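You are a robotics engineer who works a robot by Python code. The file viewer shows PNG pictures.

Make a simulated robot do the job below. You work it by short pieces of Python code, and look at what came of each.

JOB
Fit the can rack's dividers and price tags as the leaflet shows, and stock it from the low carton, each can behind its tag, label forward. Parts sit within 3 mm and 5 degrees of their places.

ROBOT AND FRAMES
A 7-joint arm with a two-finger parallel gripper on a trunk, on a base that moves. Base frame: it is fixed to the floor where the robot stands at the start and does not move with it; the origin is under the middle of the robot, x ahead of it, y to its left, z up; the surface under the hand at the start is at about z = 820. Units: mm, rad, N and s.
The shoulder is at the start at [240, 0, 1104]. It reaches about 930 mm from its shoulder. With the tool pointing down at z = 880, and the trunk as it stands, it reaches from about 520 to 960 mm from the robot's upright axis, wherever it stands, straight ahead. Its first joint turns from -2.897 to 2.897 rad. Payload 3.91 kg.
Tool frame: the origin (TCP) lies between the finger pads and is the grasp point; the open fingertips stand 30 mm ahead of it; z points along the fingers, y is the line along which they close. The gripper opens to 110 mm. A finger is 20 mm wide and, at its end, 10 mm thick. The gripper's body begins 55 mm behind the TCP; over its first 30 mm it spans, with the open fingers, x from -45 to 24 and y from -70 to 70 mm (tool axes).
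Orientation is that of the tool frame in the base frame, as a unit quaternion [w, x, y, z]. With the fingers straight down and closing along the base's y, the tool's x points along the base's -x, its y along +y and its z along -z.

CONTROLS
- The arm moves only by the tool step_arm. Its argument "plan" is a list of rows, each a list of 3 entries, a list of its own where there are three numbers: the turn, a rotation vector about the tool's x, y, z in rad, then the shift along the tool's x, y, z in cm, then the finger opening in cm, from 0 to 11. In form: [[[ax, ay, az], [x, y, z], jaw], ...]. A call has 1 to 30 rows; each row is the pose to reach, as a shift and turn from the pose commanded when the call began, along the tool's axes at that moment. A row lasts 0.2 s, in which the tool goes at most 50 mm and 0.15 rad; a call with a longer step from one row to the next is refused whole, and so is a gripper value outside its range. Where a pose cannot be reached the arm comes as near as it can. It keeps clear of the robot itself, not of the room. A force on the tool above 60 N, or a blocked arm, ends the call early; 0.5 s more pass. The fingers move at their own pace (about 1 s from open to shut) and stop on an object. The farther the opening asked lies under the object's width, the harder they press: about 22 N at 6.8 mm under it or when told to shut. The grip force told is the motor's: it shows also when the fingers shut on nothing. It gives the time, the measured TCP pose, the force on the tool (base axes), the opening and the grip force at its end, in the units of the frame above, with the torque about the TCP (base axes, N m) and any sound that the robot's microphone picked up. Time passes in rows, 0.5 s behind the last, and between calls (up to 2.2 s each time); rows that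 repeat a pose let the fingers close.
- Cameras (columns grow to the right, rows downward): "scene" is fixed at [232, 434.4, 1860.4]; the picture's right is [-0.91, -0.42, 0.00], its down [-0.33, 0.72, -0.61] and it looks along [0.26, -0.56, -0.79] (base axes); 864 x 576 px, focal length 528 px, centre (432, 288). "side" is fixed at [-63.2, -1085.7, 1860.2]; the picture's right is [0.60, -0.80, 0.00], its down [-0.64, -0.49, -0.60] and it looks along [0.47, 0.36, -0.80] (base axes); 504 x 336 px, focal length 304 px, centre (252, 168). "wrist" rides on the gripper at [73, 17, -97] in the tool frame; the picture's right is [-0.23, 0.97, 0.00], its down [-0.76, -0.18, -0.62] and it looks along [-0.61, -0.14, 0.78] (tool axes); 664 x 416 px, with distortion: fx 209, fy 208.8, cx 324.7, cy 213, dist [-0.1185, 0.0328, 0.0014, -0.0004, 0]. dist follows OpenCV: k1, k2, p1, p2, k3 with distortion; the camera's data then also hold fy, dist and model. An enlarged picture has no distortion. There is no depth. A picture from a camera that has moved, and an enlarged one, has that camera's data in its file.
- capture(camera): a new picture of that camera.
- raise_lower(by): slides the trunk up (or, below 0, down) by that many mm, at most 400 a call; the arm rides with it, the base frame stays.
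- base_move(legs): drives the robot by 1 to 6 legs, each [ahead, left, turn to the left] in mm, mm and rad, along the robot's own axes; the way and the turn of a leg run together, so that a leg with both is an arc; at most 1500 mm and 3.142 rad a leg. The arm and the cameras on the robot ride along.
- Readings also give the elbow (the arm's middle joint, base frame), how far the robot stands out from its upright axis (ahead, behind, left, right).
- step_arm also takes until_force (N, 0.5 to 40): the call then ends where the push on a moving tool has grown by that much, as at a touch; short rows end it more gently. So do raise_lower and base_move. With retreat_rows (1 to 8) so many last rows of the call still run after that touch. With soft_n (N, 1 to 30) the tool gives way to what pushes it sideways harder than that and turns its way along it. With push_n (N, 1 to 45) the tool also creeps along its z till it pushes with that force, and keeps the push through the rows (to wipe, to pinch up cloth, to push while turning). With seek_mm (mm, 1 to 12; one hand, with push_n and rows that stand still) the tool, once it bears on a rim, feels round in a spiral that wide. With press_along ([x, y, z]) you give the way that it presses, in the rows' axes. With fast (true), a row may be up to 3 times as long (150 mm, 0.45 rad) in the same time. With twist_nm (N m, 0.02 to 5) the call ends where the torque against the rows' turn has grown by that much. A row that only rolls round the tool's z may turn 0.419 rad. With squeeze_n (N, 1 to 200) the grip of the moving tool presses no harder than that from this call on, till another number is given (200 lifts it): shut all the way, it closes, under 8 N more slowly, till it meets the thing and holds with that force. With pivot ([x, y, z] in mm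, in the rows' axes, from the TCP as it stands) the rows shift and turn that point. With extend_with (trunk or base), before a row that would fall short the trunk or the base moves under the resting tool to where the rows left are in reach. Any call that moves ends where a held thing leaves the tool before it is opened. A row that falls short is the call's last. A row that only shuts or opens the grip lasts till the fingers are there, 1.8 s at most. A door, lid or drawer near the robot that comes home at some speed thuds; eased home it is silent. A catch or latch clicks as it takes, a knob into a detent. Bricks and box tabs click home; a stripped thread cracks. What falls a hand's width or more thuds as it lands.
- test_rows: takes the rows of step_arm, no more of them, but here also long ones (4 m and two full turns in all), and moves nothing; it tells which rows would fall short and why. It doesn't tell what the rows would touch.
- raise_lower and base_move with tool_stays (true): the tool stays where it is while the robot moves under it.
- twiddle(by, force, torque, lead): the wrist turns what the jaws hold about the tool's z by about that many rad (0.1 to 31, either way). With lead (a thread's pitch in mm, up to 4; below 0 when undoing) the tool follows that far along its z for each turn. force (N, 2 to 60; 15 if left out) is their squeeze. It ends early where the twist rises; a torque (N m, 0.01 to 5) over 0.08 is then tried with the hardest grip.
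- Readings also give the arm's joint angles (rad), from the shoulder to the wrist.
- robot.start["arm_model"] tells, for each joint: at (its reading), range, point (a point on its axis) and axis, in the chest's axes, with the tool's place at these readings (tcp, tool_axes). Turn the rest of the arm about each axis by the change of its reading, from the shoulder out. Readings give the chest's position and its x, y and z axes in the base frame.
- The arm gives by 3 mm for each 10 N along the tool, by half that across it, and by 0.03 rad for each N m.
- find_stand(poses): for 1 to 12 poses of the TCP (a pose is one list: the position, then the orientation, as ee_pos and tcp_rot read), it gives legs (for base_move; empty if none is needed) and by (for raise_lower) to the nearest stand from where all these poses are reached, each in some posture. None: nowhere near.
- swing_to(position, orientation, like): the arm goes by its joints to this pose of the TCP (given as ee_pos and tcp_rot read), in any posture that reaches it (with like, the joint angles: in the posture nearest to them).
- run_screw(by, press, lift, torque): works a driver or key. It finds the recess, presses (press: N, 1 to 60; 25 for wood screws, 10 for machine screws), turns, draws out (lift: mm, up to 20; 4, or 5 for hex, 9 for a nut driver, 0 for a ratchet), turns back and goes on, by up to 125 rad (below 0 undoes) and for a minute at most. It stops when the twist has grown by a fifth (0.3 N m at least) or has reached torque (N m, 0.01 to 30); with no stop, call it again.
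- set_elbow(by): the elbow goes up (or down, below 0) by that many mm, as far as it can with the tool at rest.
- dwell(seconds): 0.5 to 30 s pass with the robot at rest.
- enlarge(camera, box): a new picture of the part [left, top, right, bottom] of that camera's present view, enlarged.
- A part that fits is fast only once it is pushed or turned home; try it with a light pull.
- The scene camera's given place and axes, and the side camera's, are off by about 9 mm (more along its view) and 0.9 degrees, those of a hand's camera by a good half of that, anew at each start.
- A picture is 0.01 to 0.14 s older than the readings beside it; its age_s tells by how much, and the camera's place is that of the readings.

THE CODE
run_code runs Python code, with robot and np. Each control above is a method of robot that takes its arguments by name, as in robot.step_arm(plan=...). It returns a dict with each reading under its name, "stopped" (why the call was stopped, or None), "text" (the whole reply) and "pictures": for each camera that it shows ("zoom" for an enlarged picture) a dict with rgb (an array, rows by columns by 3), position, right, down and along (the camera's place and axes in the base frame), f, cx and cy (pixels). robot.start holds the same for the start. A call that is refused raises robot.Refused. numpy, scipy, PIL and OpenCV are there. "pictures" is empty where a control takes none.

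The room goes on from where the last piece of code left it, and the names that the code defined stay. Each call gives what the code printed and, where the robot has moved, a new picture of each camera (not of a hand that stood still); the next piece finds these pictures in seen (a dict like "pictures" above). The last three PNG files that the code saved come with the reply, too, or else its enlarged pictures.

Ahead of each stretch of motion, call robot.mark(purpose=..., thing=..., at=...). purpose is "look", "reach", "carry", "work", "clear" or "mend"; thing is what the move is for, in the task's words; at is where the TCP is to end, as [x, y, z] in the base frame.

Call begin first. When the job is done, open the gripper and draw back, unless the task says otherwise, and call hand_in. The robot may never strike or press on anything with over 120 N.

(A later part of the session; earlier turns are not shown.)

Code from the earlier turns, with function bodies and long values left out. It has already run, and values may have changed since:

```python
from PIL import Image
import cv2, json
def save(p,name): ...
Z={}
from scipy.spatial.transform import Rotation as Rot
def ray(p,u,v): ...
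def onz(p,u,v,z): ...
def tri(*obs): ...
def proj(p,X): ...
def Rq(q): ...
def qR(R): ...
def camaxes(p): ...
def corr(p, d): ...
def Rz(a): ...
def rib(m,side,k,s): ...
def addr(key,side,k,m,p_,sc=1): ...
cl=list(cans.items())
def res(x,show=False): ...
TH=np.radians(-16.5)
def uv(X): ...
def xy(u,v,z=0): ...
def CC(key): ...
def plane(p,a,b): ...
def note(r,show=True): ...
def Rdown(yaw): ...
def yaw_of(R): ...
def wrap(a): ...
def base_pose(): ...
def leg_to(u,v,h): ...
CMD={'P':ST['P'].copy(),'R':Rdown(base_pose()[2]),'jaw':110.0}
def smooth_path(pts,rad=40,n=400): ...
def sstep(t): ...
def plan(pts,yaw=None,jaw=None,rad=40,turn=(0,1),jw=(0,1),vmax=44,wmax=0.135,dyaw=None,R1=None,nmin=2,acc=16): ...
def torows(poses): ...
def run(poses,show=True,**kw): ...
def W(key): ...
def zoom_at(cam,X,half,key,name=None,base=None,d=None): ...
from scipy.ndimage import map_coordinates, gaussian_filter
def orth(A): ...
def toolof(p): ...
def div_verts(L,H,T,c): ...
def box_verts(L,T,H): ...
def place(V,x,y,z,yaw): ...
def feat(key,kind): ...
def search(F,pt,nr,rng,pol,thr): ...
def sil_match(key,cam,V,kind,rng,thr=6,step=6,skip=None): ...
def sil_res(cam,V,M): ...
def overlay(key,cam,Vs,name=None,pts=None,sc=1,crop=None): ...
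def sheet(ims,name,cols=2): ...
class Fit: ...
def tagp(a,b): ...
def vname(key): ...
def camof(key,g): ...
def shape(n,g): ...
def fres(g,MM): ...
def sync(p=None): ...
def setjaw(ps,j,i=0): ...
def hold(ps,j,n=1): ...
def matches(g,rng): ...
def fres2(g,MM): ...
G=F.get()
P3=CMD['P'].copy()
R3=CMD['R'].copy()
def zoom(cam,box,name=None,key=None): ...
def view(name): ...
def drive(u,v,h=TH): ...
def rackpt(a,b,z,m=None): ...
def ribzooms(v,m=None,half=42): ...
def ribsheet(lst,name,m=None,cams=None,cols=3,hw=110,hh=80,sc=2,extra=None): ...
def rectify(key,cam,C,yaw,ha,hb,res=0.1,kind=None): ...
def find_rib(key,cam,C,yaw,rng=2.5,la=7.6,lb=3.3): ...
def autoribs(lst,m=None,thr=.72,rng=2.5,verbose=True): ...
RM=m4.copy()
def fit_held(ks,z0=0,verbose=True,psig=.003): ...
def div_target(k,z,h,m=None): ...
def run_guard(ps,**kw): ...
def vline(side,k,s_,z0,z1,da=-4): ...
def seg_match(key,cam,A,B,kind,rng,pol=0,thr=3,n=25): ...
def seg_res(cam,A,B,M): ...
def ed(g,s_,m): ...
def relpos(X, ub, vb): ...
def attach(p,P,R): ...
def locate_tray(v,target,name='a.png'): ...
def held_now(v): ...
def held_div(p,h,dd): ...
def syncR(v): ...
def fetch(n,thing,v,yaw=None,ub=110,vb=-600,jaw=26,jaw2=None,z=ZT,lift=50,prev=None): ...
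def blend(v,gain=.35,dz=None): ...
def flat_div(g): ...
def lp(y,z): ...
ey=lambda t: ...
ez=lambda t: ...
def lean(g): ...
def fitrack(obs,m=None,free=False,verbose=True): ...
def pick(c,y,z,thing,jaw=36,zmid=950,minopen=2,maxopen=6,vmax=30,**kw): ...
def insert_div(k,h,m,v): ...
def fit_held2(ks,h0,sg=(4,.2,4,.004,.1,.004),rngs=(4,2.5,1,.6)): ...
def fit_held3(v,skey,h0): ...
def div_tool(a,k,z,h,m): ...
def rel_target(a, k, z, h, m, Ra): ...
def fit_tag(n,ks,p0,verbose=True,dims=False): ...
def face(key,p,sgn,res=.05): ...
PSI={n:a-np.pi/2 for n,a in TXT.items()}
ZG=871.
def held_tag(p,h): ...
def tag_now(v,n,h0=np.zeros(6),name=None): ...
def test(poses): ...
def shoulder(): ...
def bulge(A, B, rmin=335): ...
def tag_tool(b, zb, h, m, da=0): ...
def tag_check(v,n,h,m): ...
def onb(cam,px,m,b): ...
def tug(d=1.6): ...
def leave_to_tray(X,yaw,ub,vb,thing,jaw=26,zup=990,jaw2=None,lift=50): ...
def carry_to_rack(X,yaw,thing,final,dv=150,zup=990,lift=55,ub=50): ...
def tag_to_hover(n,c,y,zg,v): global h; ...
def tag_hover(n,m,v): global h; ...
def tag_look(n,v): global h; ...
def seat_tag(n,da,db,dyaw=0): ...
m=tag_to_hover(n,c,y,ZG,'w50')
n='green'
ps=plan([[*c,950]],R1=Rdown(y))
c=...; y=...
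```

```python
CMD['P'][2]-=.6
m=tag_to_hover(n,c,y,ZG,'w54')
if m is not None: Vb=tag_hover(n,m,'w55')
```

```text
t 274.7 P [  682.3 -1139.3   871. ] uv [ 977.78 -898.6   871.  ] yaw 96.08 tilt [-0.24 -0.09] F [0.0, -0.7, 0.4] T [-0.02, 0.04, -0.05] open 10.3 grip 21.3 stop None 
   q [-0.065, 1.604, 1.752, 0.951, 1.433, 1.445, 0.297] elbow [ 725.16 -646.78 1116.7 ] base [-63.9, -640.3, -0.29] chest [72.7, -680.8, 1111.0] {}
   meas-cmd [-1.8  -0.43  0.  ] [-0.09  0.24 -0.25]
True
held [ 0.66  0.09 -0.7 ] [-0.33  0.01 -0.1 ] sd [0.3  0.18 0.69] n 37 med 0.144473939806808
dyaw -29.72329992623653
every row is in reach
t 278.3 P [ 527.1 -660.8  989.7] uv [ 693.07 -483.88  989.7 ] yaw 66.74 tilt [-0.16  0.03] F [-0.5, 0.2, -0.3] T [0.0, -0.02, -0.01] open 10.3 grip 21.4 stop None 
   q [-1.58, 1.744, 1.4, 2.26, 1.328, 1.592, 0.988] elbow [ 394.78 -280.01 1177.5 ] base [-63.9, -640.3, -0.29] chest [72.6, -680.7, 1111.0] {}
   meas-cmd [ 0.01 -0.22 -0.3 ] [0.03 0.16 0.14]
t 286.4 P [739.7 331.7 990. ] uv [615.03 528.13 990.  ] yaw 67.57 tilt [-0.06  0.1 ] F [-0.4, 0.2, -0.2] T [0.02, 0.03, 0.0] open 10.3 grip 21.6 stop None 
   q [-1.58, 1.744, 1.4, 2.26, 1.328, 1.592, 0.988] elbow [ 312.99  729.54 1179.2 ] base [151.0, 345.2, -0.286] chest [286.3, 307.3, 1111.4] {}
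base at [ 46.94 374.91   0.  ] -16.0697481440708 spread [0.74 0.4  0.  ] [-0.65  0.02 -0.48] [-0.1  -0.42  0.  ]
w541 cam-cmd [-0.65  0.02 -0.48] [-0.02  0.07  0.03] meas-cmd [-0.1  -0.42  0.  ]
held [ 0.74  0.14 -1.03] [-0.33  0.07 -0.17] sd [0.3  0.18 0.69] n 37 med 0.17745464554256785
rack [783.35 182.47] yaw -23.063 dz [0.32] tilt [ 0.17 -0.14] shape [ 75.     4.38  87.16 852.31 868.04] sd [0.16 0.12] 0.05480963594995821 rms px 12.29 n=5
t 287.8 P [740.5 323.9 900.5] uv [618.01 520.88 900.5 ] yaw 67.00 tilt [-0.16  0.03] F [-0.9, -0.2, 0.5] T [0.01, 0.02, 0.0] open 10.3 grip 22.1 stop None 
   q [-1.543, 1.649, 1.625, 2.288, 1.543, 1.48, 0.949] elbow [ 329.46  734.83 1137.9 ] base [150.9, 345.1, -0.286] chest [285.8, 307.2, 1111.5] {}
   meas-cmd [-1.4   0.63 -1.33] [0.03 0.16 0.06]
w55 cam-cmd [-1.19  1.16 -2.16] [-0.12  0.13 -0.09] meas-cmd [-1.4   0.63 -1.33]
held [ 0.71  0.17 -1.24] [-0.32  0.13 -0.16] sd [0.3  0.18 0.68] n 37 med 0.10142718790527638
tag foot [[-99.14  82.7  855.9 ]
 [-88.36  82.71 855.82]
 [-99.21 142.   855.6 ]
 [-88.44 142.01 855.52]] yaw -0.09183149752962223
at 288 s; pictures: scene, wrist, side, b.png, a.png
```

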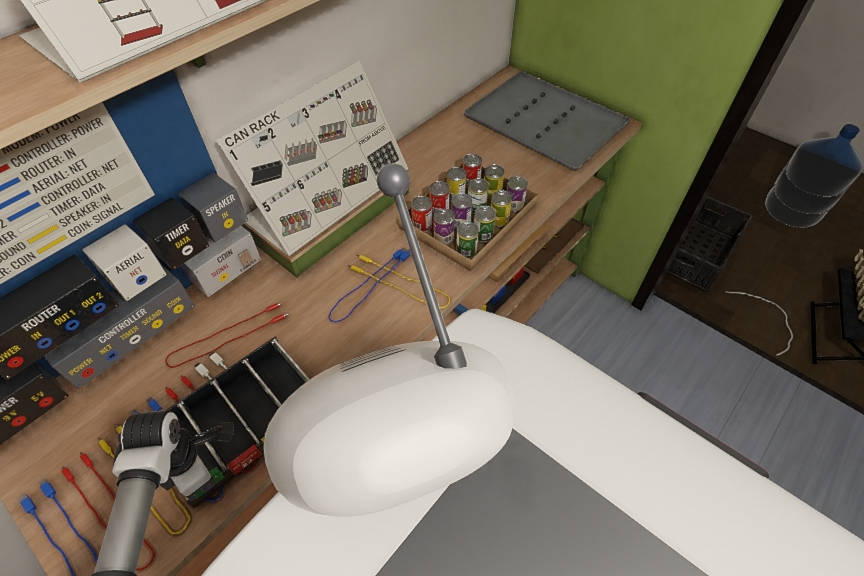

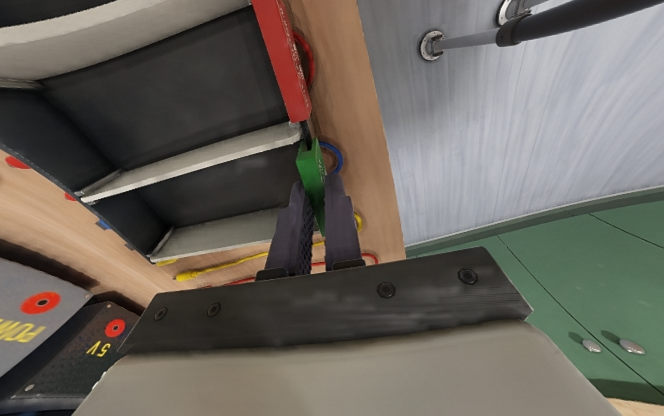

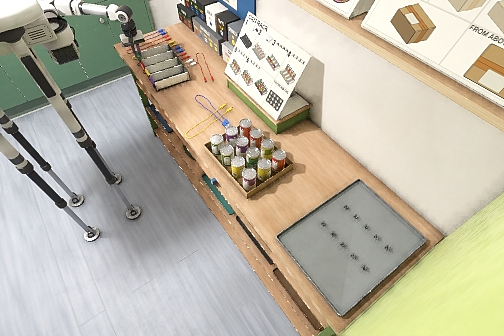

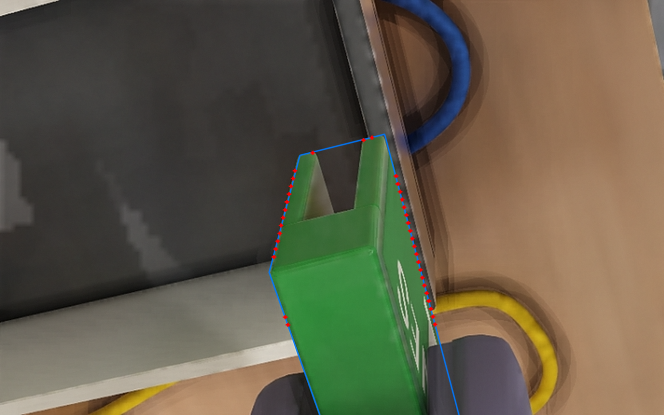

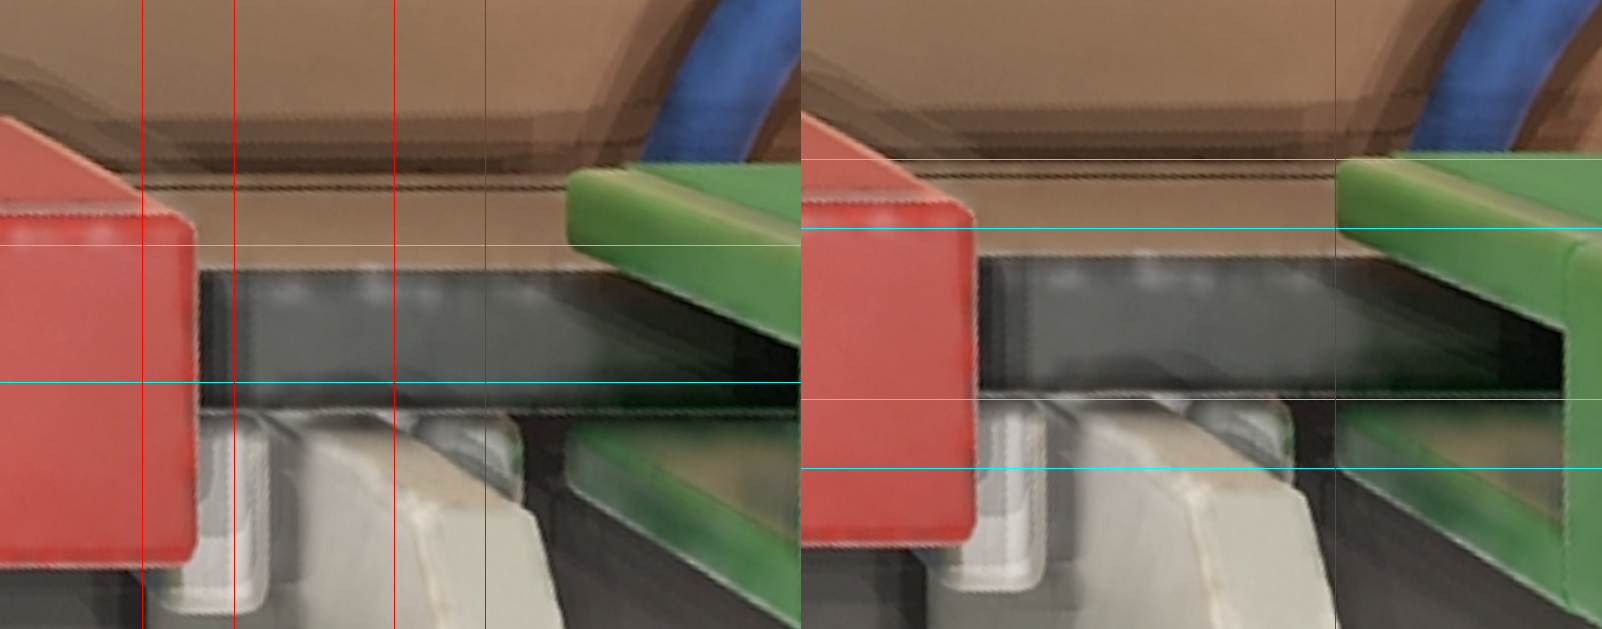

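```python
CMD['P'][2]-=1.2
r=seat_tag(n,.66,1.05,0)
```

```text
t 289.2 P [742.1 324.5 899.7] uv [619.38 521.9  899.7 ] yaw 66.84 tilt [-0.22  0.13] F [-1.1, 0.2, 0.9] T [0.04, 0.01, 0.0] open 10.3 grip 22.1 stop stopped in row 5: the force on the tool changed by as much as was asked; the commanded pose now lies on the row's line, as far along as the tool got 
   q [-1.541, 1.649, 1.628, 2.283, 1.545, 1.478, 0.953] elbow [ 326.63  734.2  1137.9 ] base [150.9, 345.2, -0.286] chest [285.6, 308.0, 1111.9] {}
['t: 289.2', 'ee_pos: [742.1, 324.5, 899.7]'] ["stopped in row 5: the force on the tool changed by as much as was asked; the commanded pose now lies on the row's line, as far along as the tool got"]
z 899.8590277584665 down 0.7684582321860489
at 289 s; pictures: scene, wrist, side, b.png
```

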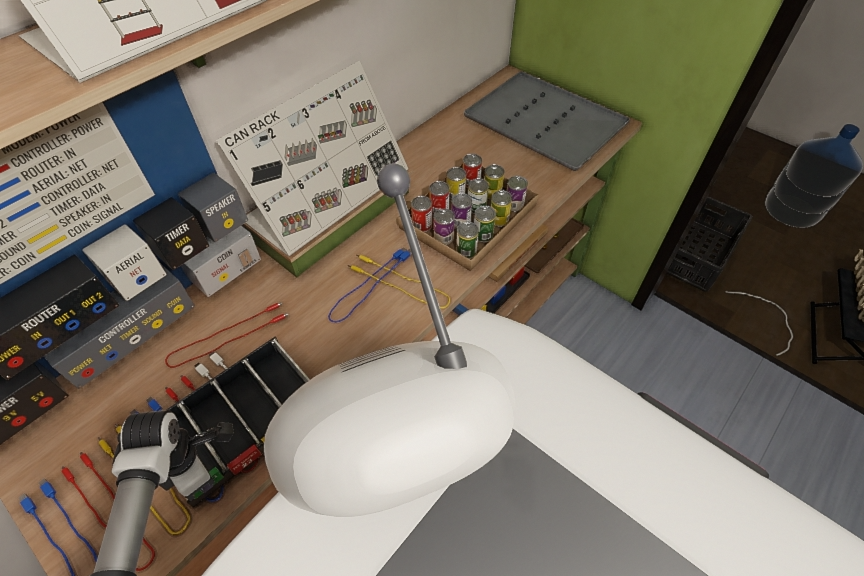

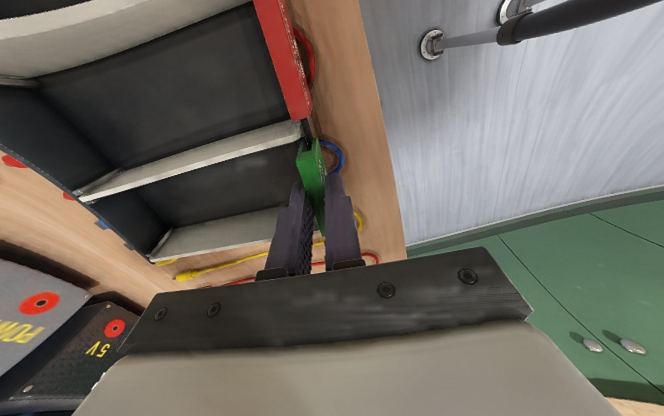

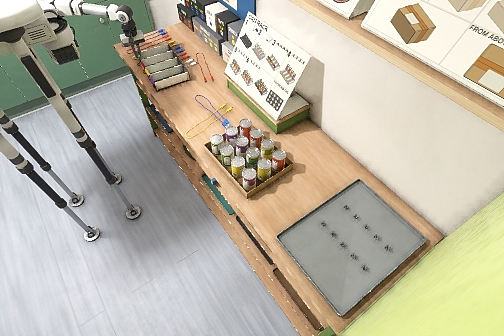

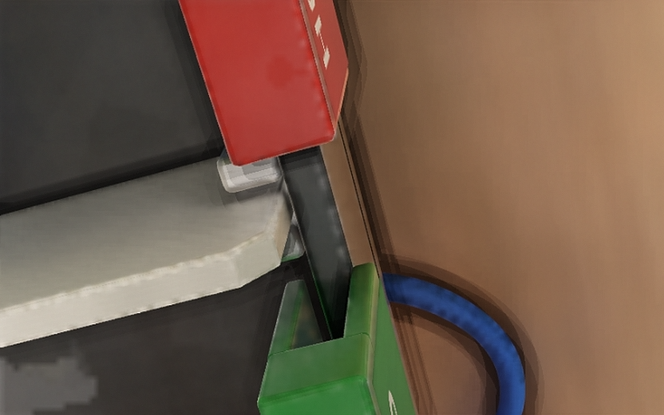

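```python
view('w56'); Vb=tag_look(n,'w56')
```

```text
w56 cam-cmd [0.75 0.91 0.16] [ 0.08  0.09 -0.08] meas-cmd [-0.82  0.52 -0.16]
held [ 0.76  0.19 -1.36] [-0.3   0.12 -0.16] sd [0.3  0.18 0.68] n 37 med 0.08916818892293499
tag foot [[-98.51  83.88 853.94]
 [-87.73  83.89 853.86]
 [-98.59 143.17 853.85]
 [-87.81 143.19 853.78]] yaw -0.07694466921211156
at 289 s; pictures: a.png
```

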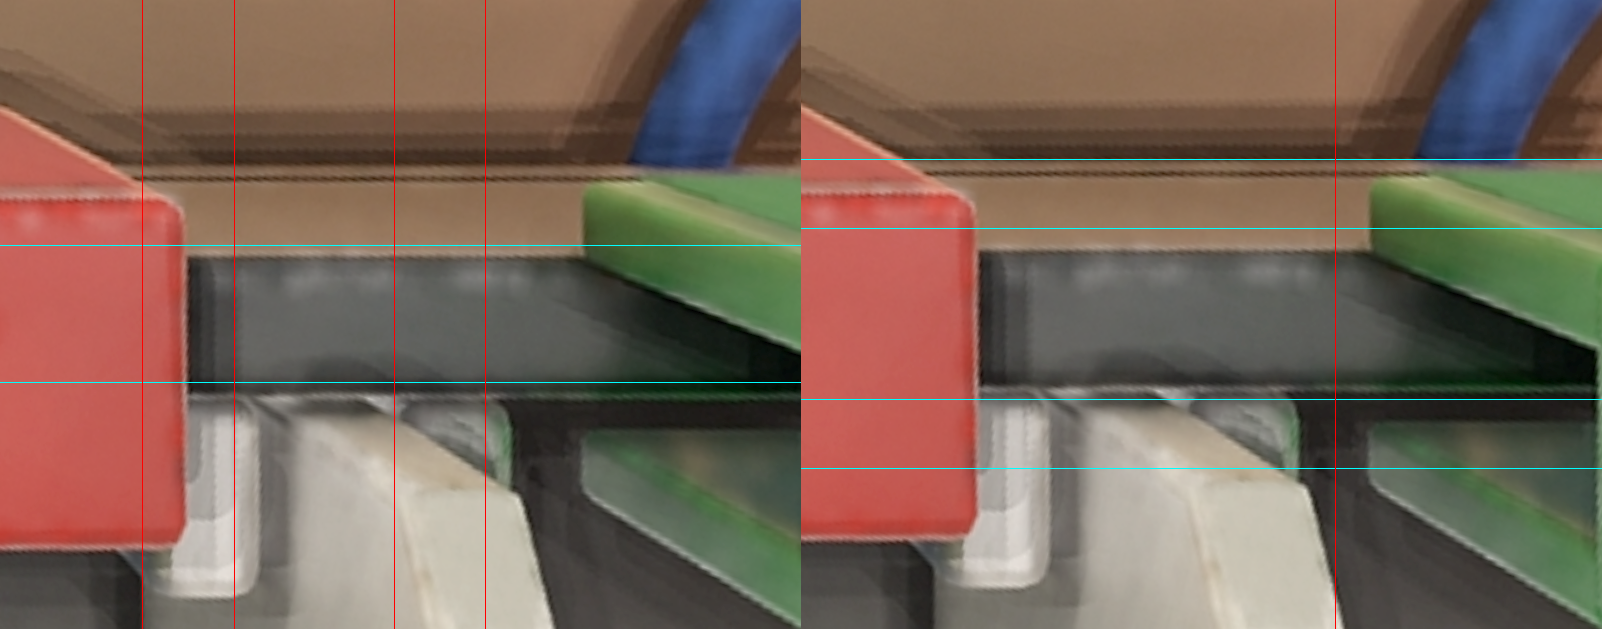

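```python
P=CMD['P']+Rz(RM[2])@np.array([-.55,-.8,0]); R=CMD['R'].copy(); z=P[2]
r=run_guard([(P+[0,0,1.2],R,0)]+[(P-[0,0,d],R,0) for d in(0,2,5,10,15,19,22,24,26,27.5)],until_force=6); print('z',CMD['P'][2])
if 'snap' in str(r.get('heard')): r2=tug(); print('pull',r2.get('mean force'))
zoom('wrist',[255,95,365,164],'b.png');
```

```text
t 291.6 P [740.6 323.5 878.5] uv [618.22 520.52 878.5 ] yaw 66.84 tilt [-0.22  0.13] F [-3.6, -0.5, -2.1] T [0.06, -0.09, 0.04] open 10.3 grip 22.2 stop stopped in row 9: the force on the tool changed by as much as was asked; the commanded pose now lies on the row's line, as far along as the tool got 
   q [-1.536, 1.628, 1.679, 2.285, 1.595, 1.454, 0.946] elbow [ 332.21  733.66 1128.3 ] base [150.9, 345.1, -0.286] chest [285.6, 307.9, 1111.9] {'heard': 'snap'}
['t: 291.6', 'ee_pos: [740.6, 323.5, 878.5]'] ['heard: snap', "stopped in row 9: the force on the tool changed by as much as was asked; the commanded pose now lies on the row's line, as far along as the tool got"]
z 878.775516938315
t 292.4 P [740.6 323.5 878.5] uv [618.22 520.52 878.5 ] yaw 66.84 tilt [-0.22  0.13] F [-3.3, -0.2, -4.5] T [0.03, -0.08, 0.03] open 10.3 grip 22.1 stop None 
   q [-1.536, 1.628, 1.679, 2.285, 1.595, 1.454, 0.946] elbow [ 332.21  733.66 1128.3 ] base [150.9, 345.1, -0.286] chest [285.8, 307.9, 1111.9] {}
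 ['mean force: [-2.39, -1.28, -5.18]']
pull [-2.39, -1.28, -5.18]
at 292 s; pictures: scene, wrist, side, b.png
```

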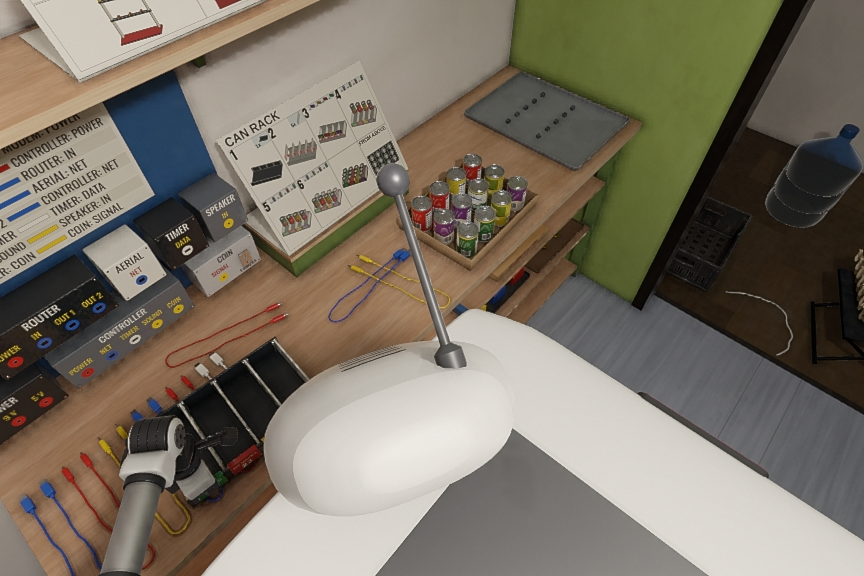

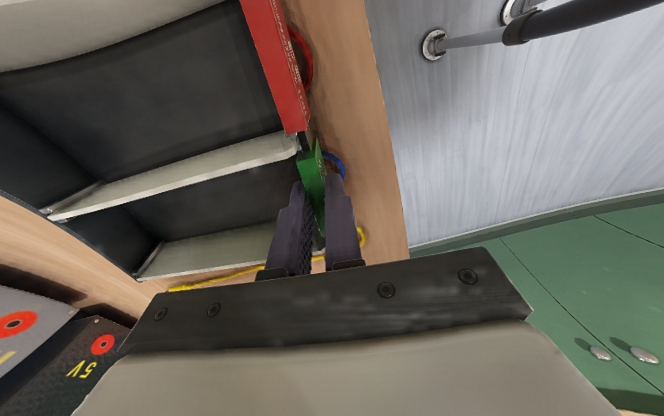

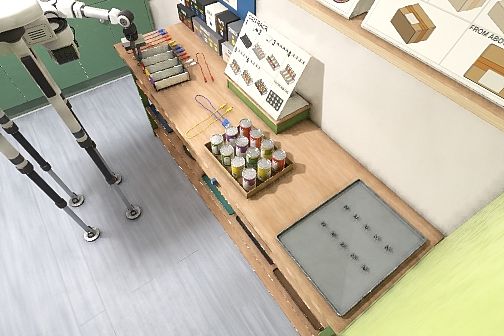

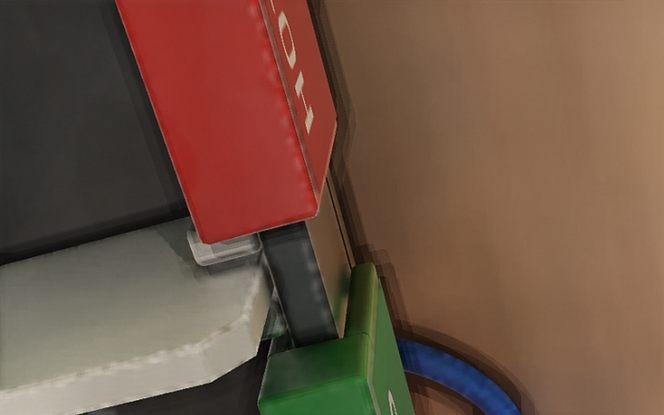

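```python
zoom('scene',[400,145,544,241],None,'c_c1'); zoom('scene',[400,170,544,266],None,'c_c2')
zoom('side',[205,112,289,168],None,'s_c1'); zoom('side',[205,140,289,196],None,'s_c2')
CN=[n for n,_ in cl]; CXY=dict(zip(CN,G['cxy'].reshape(12,2))); ZC=G['zc'][0]; print(ZC)
def topview(key,c,z,res=.25,half=34,yaw=0,cam=None):
    # picture with base +x up and +y to the left
    I,a,b=rectify(key,cam or CC(key),np.array([c[0],c[1],z]),yaw,half,half,res=res); return np.ascontiguousarray(I[::-1,::-1])
ims=[]
for n in CN:
    for key in('c_c1' if CXY[n][1]<-560 else 'c_c2','s_c1' if CXY[n][1]>-570 else 's_c2','w1_cans'):
        I=topview(key,CXY[n],ZC,res=.33); c=I.shape[0]//2
        cv2.circle(I,(c,c),int(28/.33),(255,0,0),1); cv2.putText(I,n,(2,14),0,.5,(255,255,0),1); ims.append(I)
sheet(ims,'a.png',6)
```

```text
905.2563216585359
at 292 s; pictures: a.png
```

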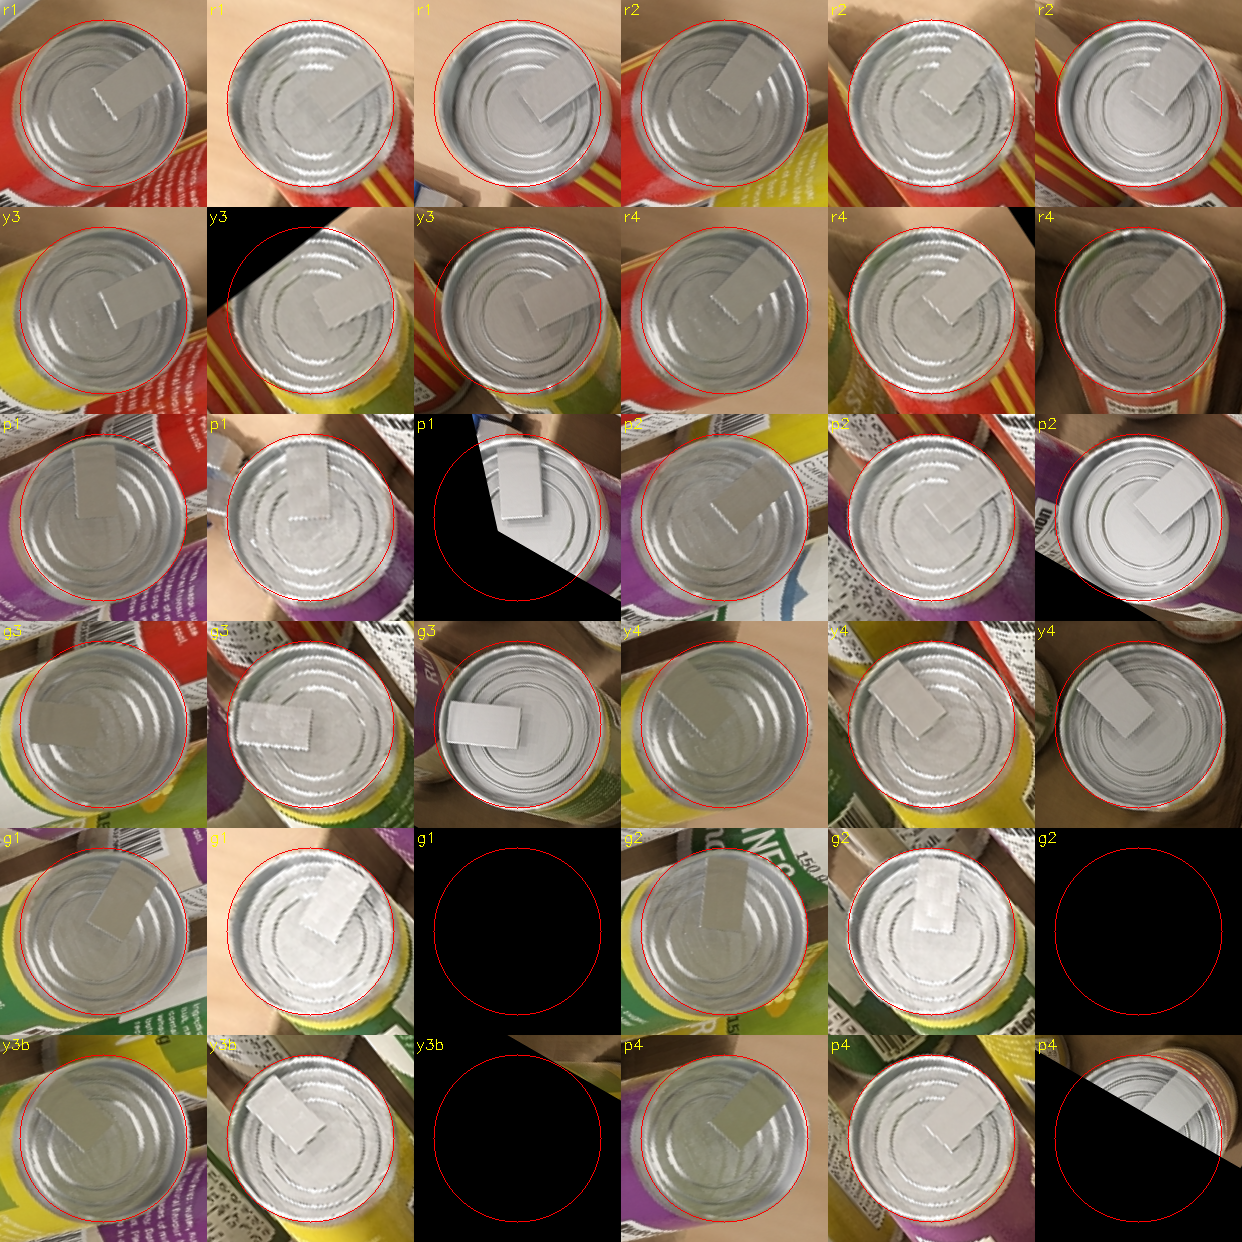

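```python
TAB=dict(zip(CN,np.radians([-54,-36,-67,-45,4,-48,85,42,-30,-4,47,-45.])))
def tab_angle(key,cam,c,z,a0,span=12,ret=False):
    res=.1; I,a,b=rectify(key,cam,np.array([c[0],c[1],z]),a0,30,30,res=res,kind='gray'); I=gaussian_filter(I.astype(float),1.2); gy,gx=np.gradient(I)
    best=[]; s=np.arange(2,21,.5); offs=np.arange(-1.5,1.51,.1)
    for d in np.radians(np.arange(-span,span+.01,.25)):
        e=np.array([np.cos(d),np.sin(d)]); nn=np.array([-e[1],e[0]]); tot=0; pos=[]
        for side in(-1,1):
            w=side*7.2+offs; X=s[None,:,None]*e+w[:,None,None]*nn; ij=((X+30)/res).transpose(2,0,1)
            gn=map_coordinates(gy,ij,order=1)*nn[0]+map_coordinates(gx,ij,order=1)*nn[1]
            sc=np.abs(np.clip(gn,-4,4).mean(1)); tot+=sc.max(); pos.append(w[sc.argmax()])
        best.append((tot,d,*pos))
    best=np.array(best); i=best[:,0].argmax(); wgt=np.clip(best[:,0]-.93*best[i,0],0,None); d=(wgt*best[:,1]).sum()/wgt.sum()
    return (a0+d,best[i]) if ret else a0+d
for n in CN:
    out=[]
    for key in('c_c1' if CXY[n][1]<-560 else 'c_c2','s_c1' if CXY[n][1]>-570 else 's_c2')+(('w1_cans',) if n in('r1','r2','y3','r4','p2','g3','y4') else ()):
        a,b=tab_angle(key,CC(key),CXY[n],ZC-1.5,TAB[n],ret=True); out.append((np.degrees(a),b[0]))
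    out=np.array(out); TAB[n]=np.radians((out[:,0]*out[:,1]**2).sum()/(out[:,1]**2).sum()); print(n,out.T.round(1).tolist(),np.degrees(TAB[n]).round(1))
def unwrap(key,cam,c,a0,r=27.3,z0=822,z1=906):
    t=np.radians(np.arange(-180,180,.5)); z=np.arange(z1,z0,-.25); T,Zz=np.meshgrid(t,z)
    X=np.stack([c[0]+r*np.cos(T+a0),c[1]+r*np.sin(T+a0),Zz],-1); u=proj(cam,X.reshape(-1,3)).reshape(*T.shape,2).astype(np.float32)-.5
    I=cv2.remap(np.ascontiguousarray(Z[key]['rgb']),u[...,0],u[...,1],cv2.INTER_LINEAR)
    v=cam['position']-X; vis=(v[...,0]*np.cos(T+a0)+v[...,1]*np.sin(T+a0))>.12*np.linalg.norm(v,axis=-1); I[~vis]=0
    I=np.ascontiguousarray(I); cv2.line(I,(360,0),(360,400),(0,255,255),1); return I
ims=[]
for n,key in(('r4','w49_cans'),('p4','w49_cans'),('g3','c_c1'),('y3b','c_c1'),('y4','c_c1'),('p2','w1_cans'),('r1','c_c2'),('g1','c_c2')):
    I=unwrap(key,CC(key),CXY[n],TAB[n]); cv2.putText(I,n+' '+key,(2,14),0,.5,(255,255,0),1); ims.append(I)
sheet(ims,'a.png',2)
```

```text
r1 [[-54.7, -52.6, -53.8], [3.1, 2.3, 4.3]] -53.9
r2 [[-36.5, -36.7, -37.0], [3.8, 3.4, 3.9]] -36.7
y3 [[-64.5, -64.7, -64.4], [2.8, 2.9, 2.3]] -64.6
r4 [[-44.9, -44.7, -45.9], [2.5, 3.0, 3.9]] -45.3
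p1 [[3.2, 5.4], [2.8, 2.4]] 4.2
p2 [[-47.2, -48.1, -49.1], [2.3, 3.0, 6.4]] -48.8
g3 [[83.5, 85.0, 84.6], [2.2, 5.6, 8.0]] 84.7
y4 [[44.9, 43.6, 43.8], [2.5, 5.8, 7.9]] 43.8
g1 [[-31.8, -30.9], [3.1, 4.9]] -31.2
g2 [[-5.7, -6.4], [3.8, 4.6]] -6.1
y3b [[47.2, 47.0], [2.5, 6.1]] 47.0
p4 [[-43.2, -44.3], [2.9, 3.7]] -43.9
at 292 s; pictures: a.png
```

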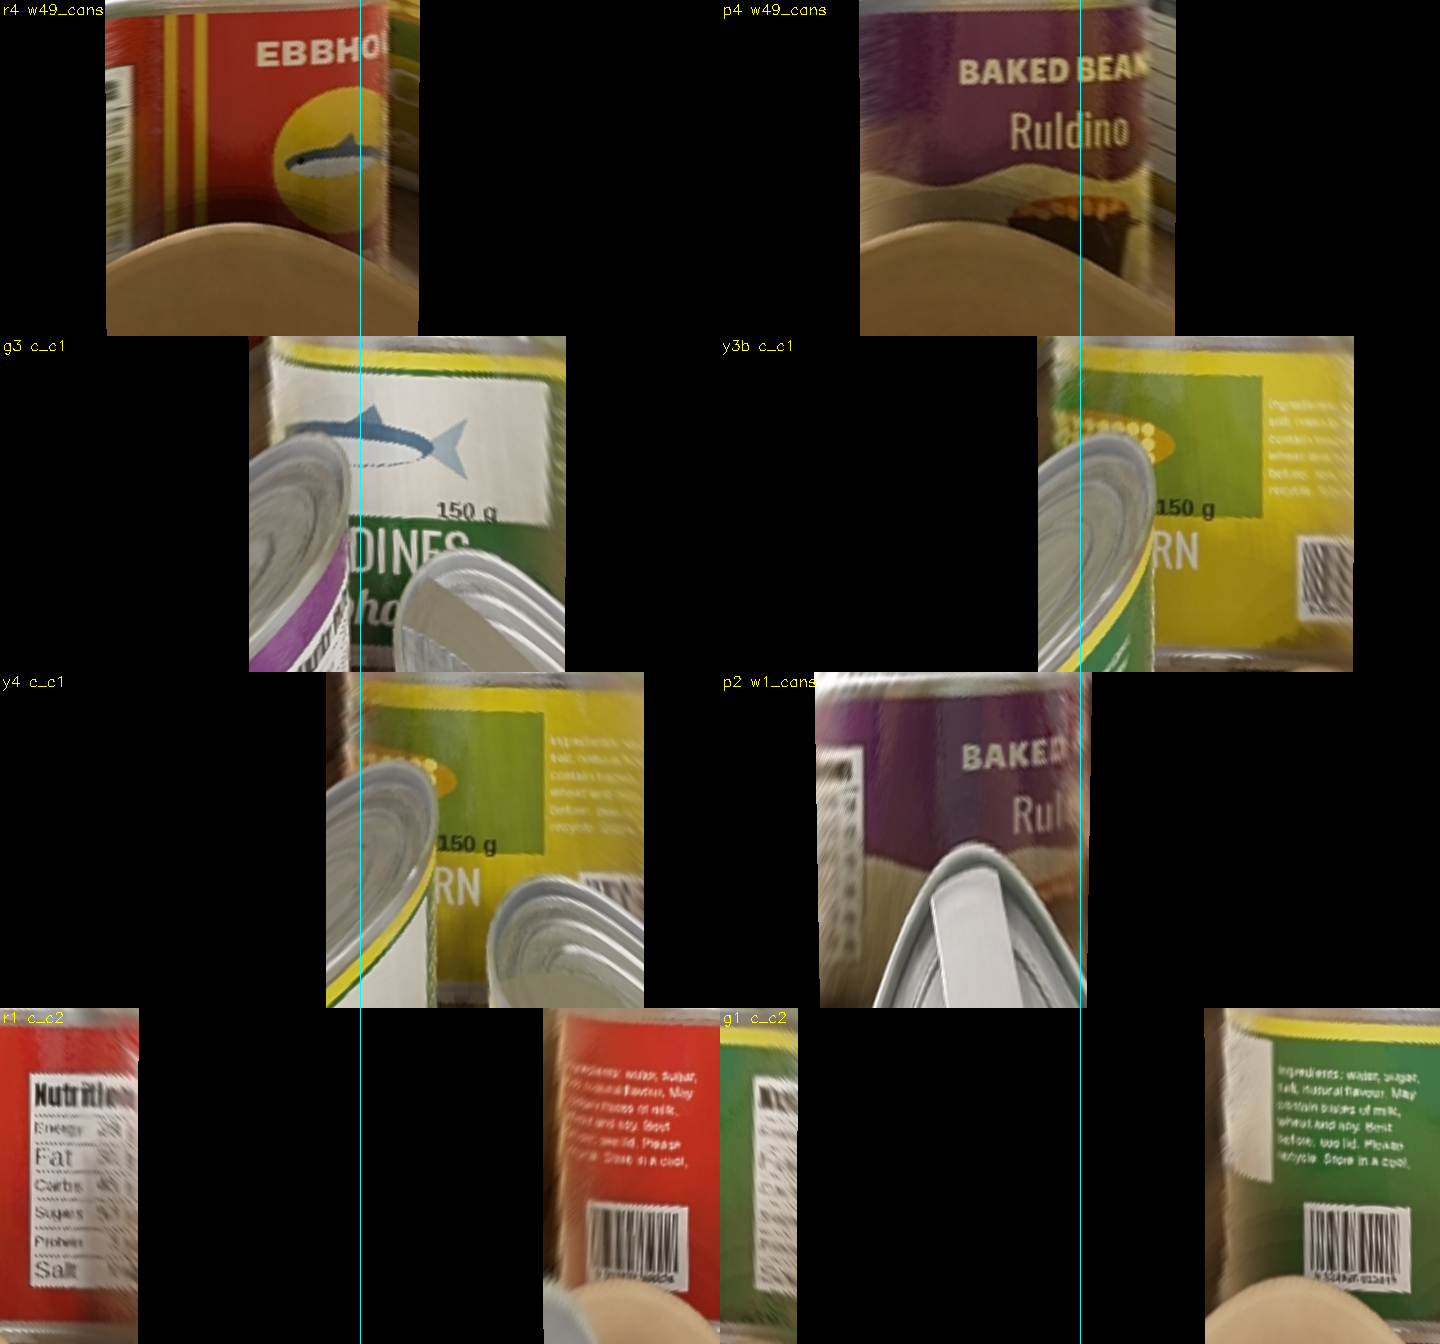

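```python
cam=CC('w3_c'); Pt,Rt=P3,R3
def ontool(cam,px,x):
    o,d=ray(cam,*px); o=Rt.T@(o-Pt); d=Rt.T@d; return o+d*(x-o[0])/d[0]
for px in((330,152),(355,146),(385,139),(410,146),(428,190),(445,263),(459,264),(470,300),(490,400)): print(px,ontool(cam,px,9.5))
poses=[]
for n in('r4','p4','r1','g1'): poses.append([*CXY[n],917,*qR(Rdown(TAB[n]))])
for a,b in((60,112.5),(-58,-112.5)): poses.append([*rackpt(a,b,921),*qR(Rdown(RM[2]+np.pi))])
print(robot.find_stand(poses=[list(map(float,p)) for p in poses])['text'])
for n in CN: print(n,uv(CXY[n])[:2],np.linalg.norm(uv(CXY[n])[:2]-[350,0]).round())
print(uv(rackpt(60,112.5,0)),uv(rackpt(-58,-112.5,0)))
```

```text
(330, 152) [ 9.5   2.3  30.26]
(355, 146) [ 9.5   5.41 30.41]
(385, 139) [ 9.5   9.12 30.53]
(410, 146) [ 9.5  12.08 27.48]
(428, 190) [ 9.5  13.69 16.72]
(445, 263) [ 9.5  14.67  2.09]
(459, 264) [ 9.5  16.04  1.43]
(470, 300) [ 9.5  16.64 -4.83]
(490, 400) [  9.5   17.19 -19.4 ]
legs: [[150.0, -375.0, 0.0]]
by: 0.0
r1 [ 785.91 -271.27] 513.0
r2 [ 787.91 -346.7 ] 559.0
y3 [ 789.68 -420.67] 609.0
r4 [ 792.6  -496.54] 665.0
p1 [ 710.56 -274.39] 453.0
p2 [ 712.56 -348.9 ] 503.0
g3 [ 714.78 -423.32] 559.0
y4 [ 716.74 -498.49] 619.0
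g1 [ 634.22 -275.38] 396.0
g2 [ 636.36 -351.65] 453.0
y3b [ 638.36 -425.66] 514.0
p4 [ 640.33 -501.43] 579.0
[771.73 502.35   0.  ] [628.79 292.31   0.  ]
at 292 s; pictures: scene, wrist, side
```

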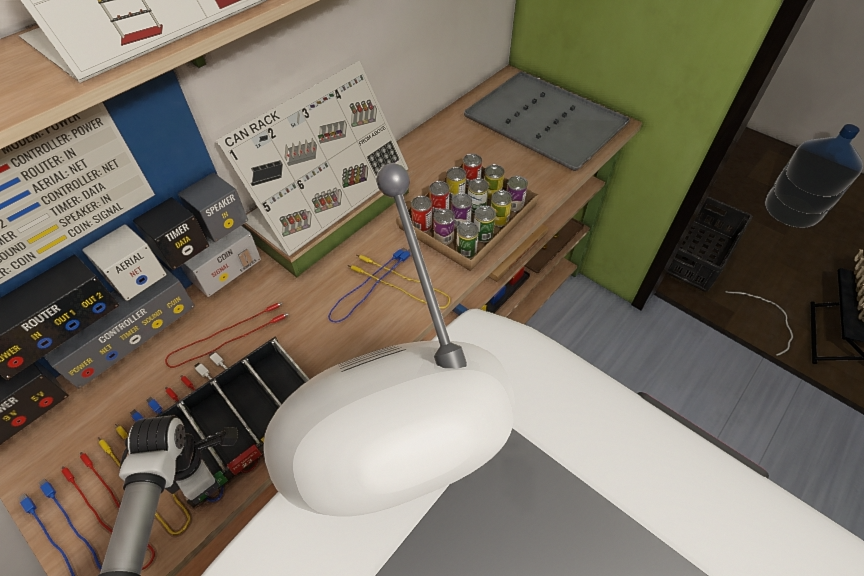

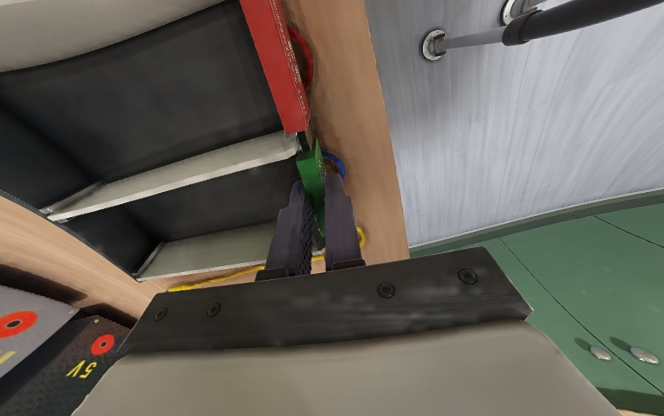

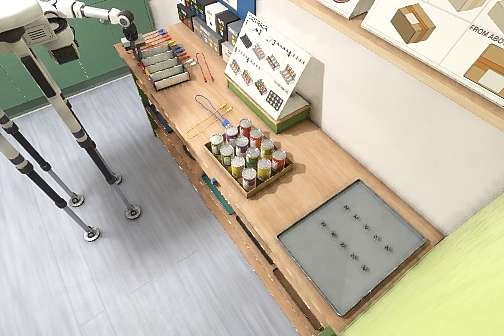

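```python
def plan2(pts,yaw1,dyaw,jaw=None,rad=40,turn=(0,1),vmax=47,wmax=0.146,ramp=2.0,vz=None):
    """like plan, for a turn of any size about the vertical; ends with the tool upright"""
    P,L=smooth_path([CMD['P']]+list(pts),rad); n=len(P); s=np.linspace(0,1,n)
    R0_=CMD['R']; tilt=Rot.from_matrix(Rz(-dyaw)@Rdown(yaw1)@R0_.T).as_rotvec()
    k=np.clip((s-turn[0])/(turn[1]-turn[0]),0,1)
    cost=np.maximum(np.full(n-1,L/(n-1))/vmax,np.diff(k)*abs(dyaw)/wmax)
    if vz: cost=np.maximum(cost,np.abs(np.diff(P[:,2]))/vz)
    C=np.concatenate([[0],np.cumsum(cost)]); T=C[-1]
    N=max(2,int(np.ceil(T+min(ramp,2*np.sqrt(T)))))
    tt=np.linspace(0,N,2001); rp=min(ramp,N/2); v=np.minimum(1,np.minimum(tt,N-tt)/rp); c=np.concatenate([[0],np.cumsum((v[1:]+v[:-1])/2)]); c=c/c[-1]*T
    ss=np.interp(np.interp(np.arange(1,N+1),tt,c),C,s); ss[-1]=1
    j=CMD['jaw'] if jaw is None else jaw
    return [(np.array([np.interp(x,s,P[:,i]) for i in range(3)]),Rz(dyaw*np.interp(x,s,k))@Rot.from_rotvec(tilt*x).as_matrix()@R0_,j) for x in ss]
UB,VB=125,0
n='g1'; CMD['P'][2]-=.5
X=np.array([*CXY[n],970.]); T=relpos(X,UB,VB); y=TAB[n]+(base_pose()[2]-TH)
CMD['jaw']=28; first=hold([],28,1); A=np.array([*CMD['P'][:2],970]); vias=bulge(A,T)
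ps=plan2([A]+vias+[T],y,wrap(y-yaw_of(CMD['R'])),rad=[45]+[120]*len(vias),turn=(.1,1)); ps=setjaw(ps,64,4)
robot.mark(purpose='clear',thing='green price tag',at=A.tolist())
if test(first+ps):
    r=run(first+ps)
    robot.mark(purpose='reach',thing='green can',at=[*CXY[n].tolist(),918.])
    r=drive(UB,VB); view('w57'); blend('w57',.5)
    zoom_at('wrist',[*CXY[n],ZC],62,'w57_t','a.png',base=Z['w57'])
    I=topview('w57_t',CXY[n],ZC,res=.1); c=I.shape[0]//2; cv2.circle(I,(c,c),280,(255,0,0),1); Image.fromarray(I).save('b.png')
    zoom('scene',[130,330,340,515],'c.png','c_rack2')
```

```text
every row is in reach
t 297.0 P [564.8 -59.  970.8] uv [558.3  103.84 970.8 ] yaw -30.49 tilt [0.09 0.33] F [1.0, -0.3, 0.3] T [-0.02, 0.02, 0.01] open 64.5 grip 0.1 stop None 
   q [-0.319, 1.763, 1.48, 2.194, 1.36, 1.538, 1.517] elbow [ 630.82  456.15 1185.8 ] base [150.9, 345.2, -0.286] chest [285.7, 308.1, 1112.0] {}
   meas-cmd [ 0.69 -0.19  0.8 ] [ 0.33 -0.09  0.23]
t 300.7 P [ 531.2 -444.6  971.7] uv [ 635.6  -275.42  971.7 ] yaw -30.85 tilt [0.17 0.19] F [-0.7, 0.5, 0.6] T [0.02, 0.01, 0.0] open 64.5 grip 0.0 stop None 
   q [-0.321, 1.763, 1.48, 2.194, 1.36, 1.536, 1.515] elbow [ 709.19   76.47 1184.  ] base [122.8, -33.7, -0.286] chest [255.5, -75.1, 1110.1] {}
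base at [126.01   0.65   0.  ] -16.535696120791656 spread [-0.21  0.07  0.  ] [0.11 0.17 0.93] [ 0.11 -0.24  1.7 ]
w57 cam-cmd [0.11 0.17 0.93] [0.24 0.05 0.16] meas-cmd [ 0.11 -0.24  1.7 ]
at 301 s; pictures: scene, wrist, side, a.png, b.png, c.png
```

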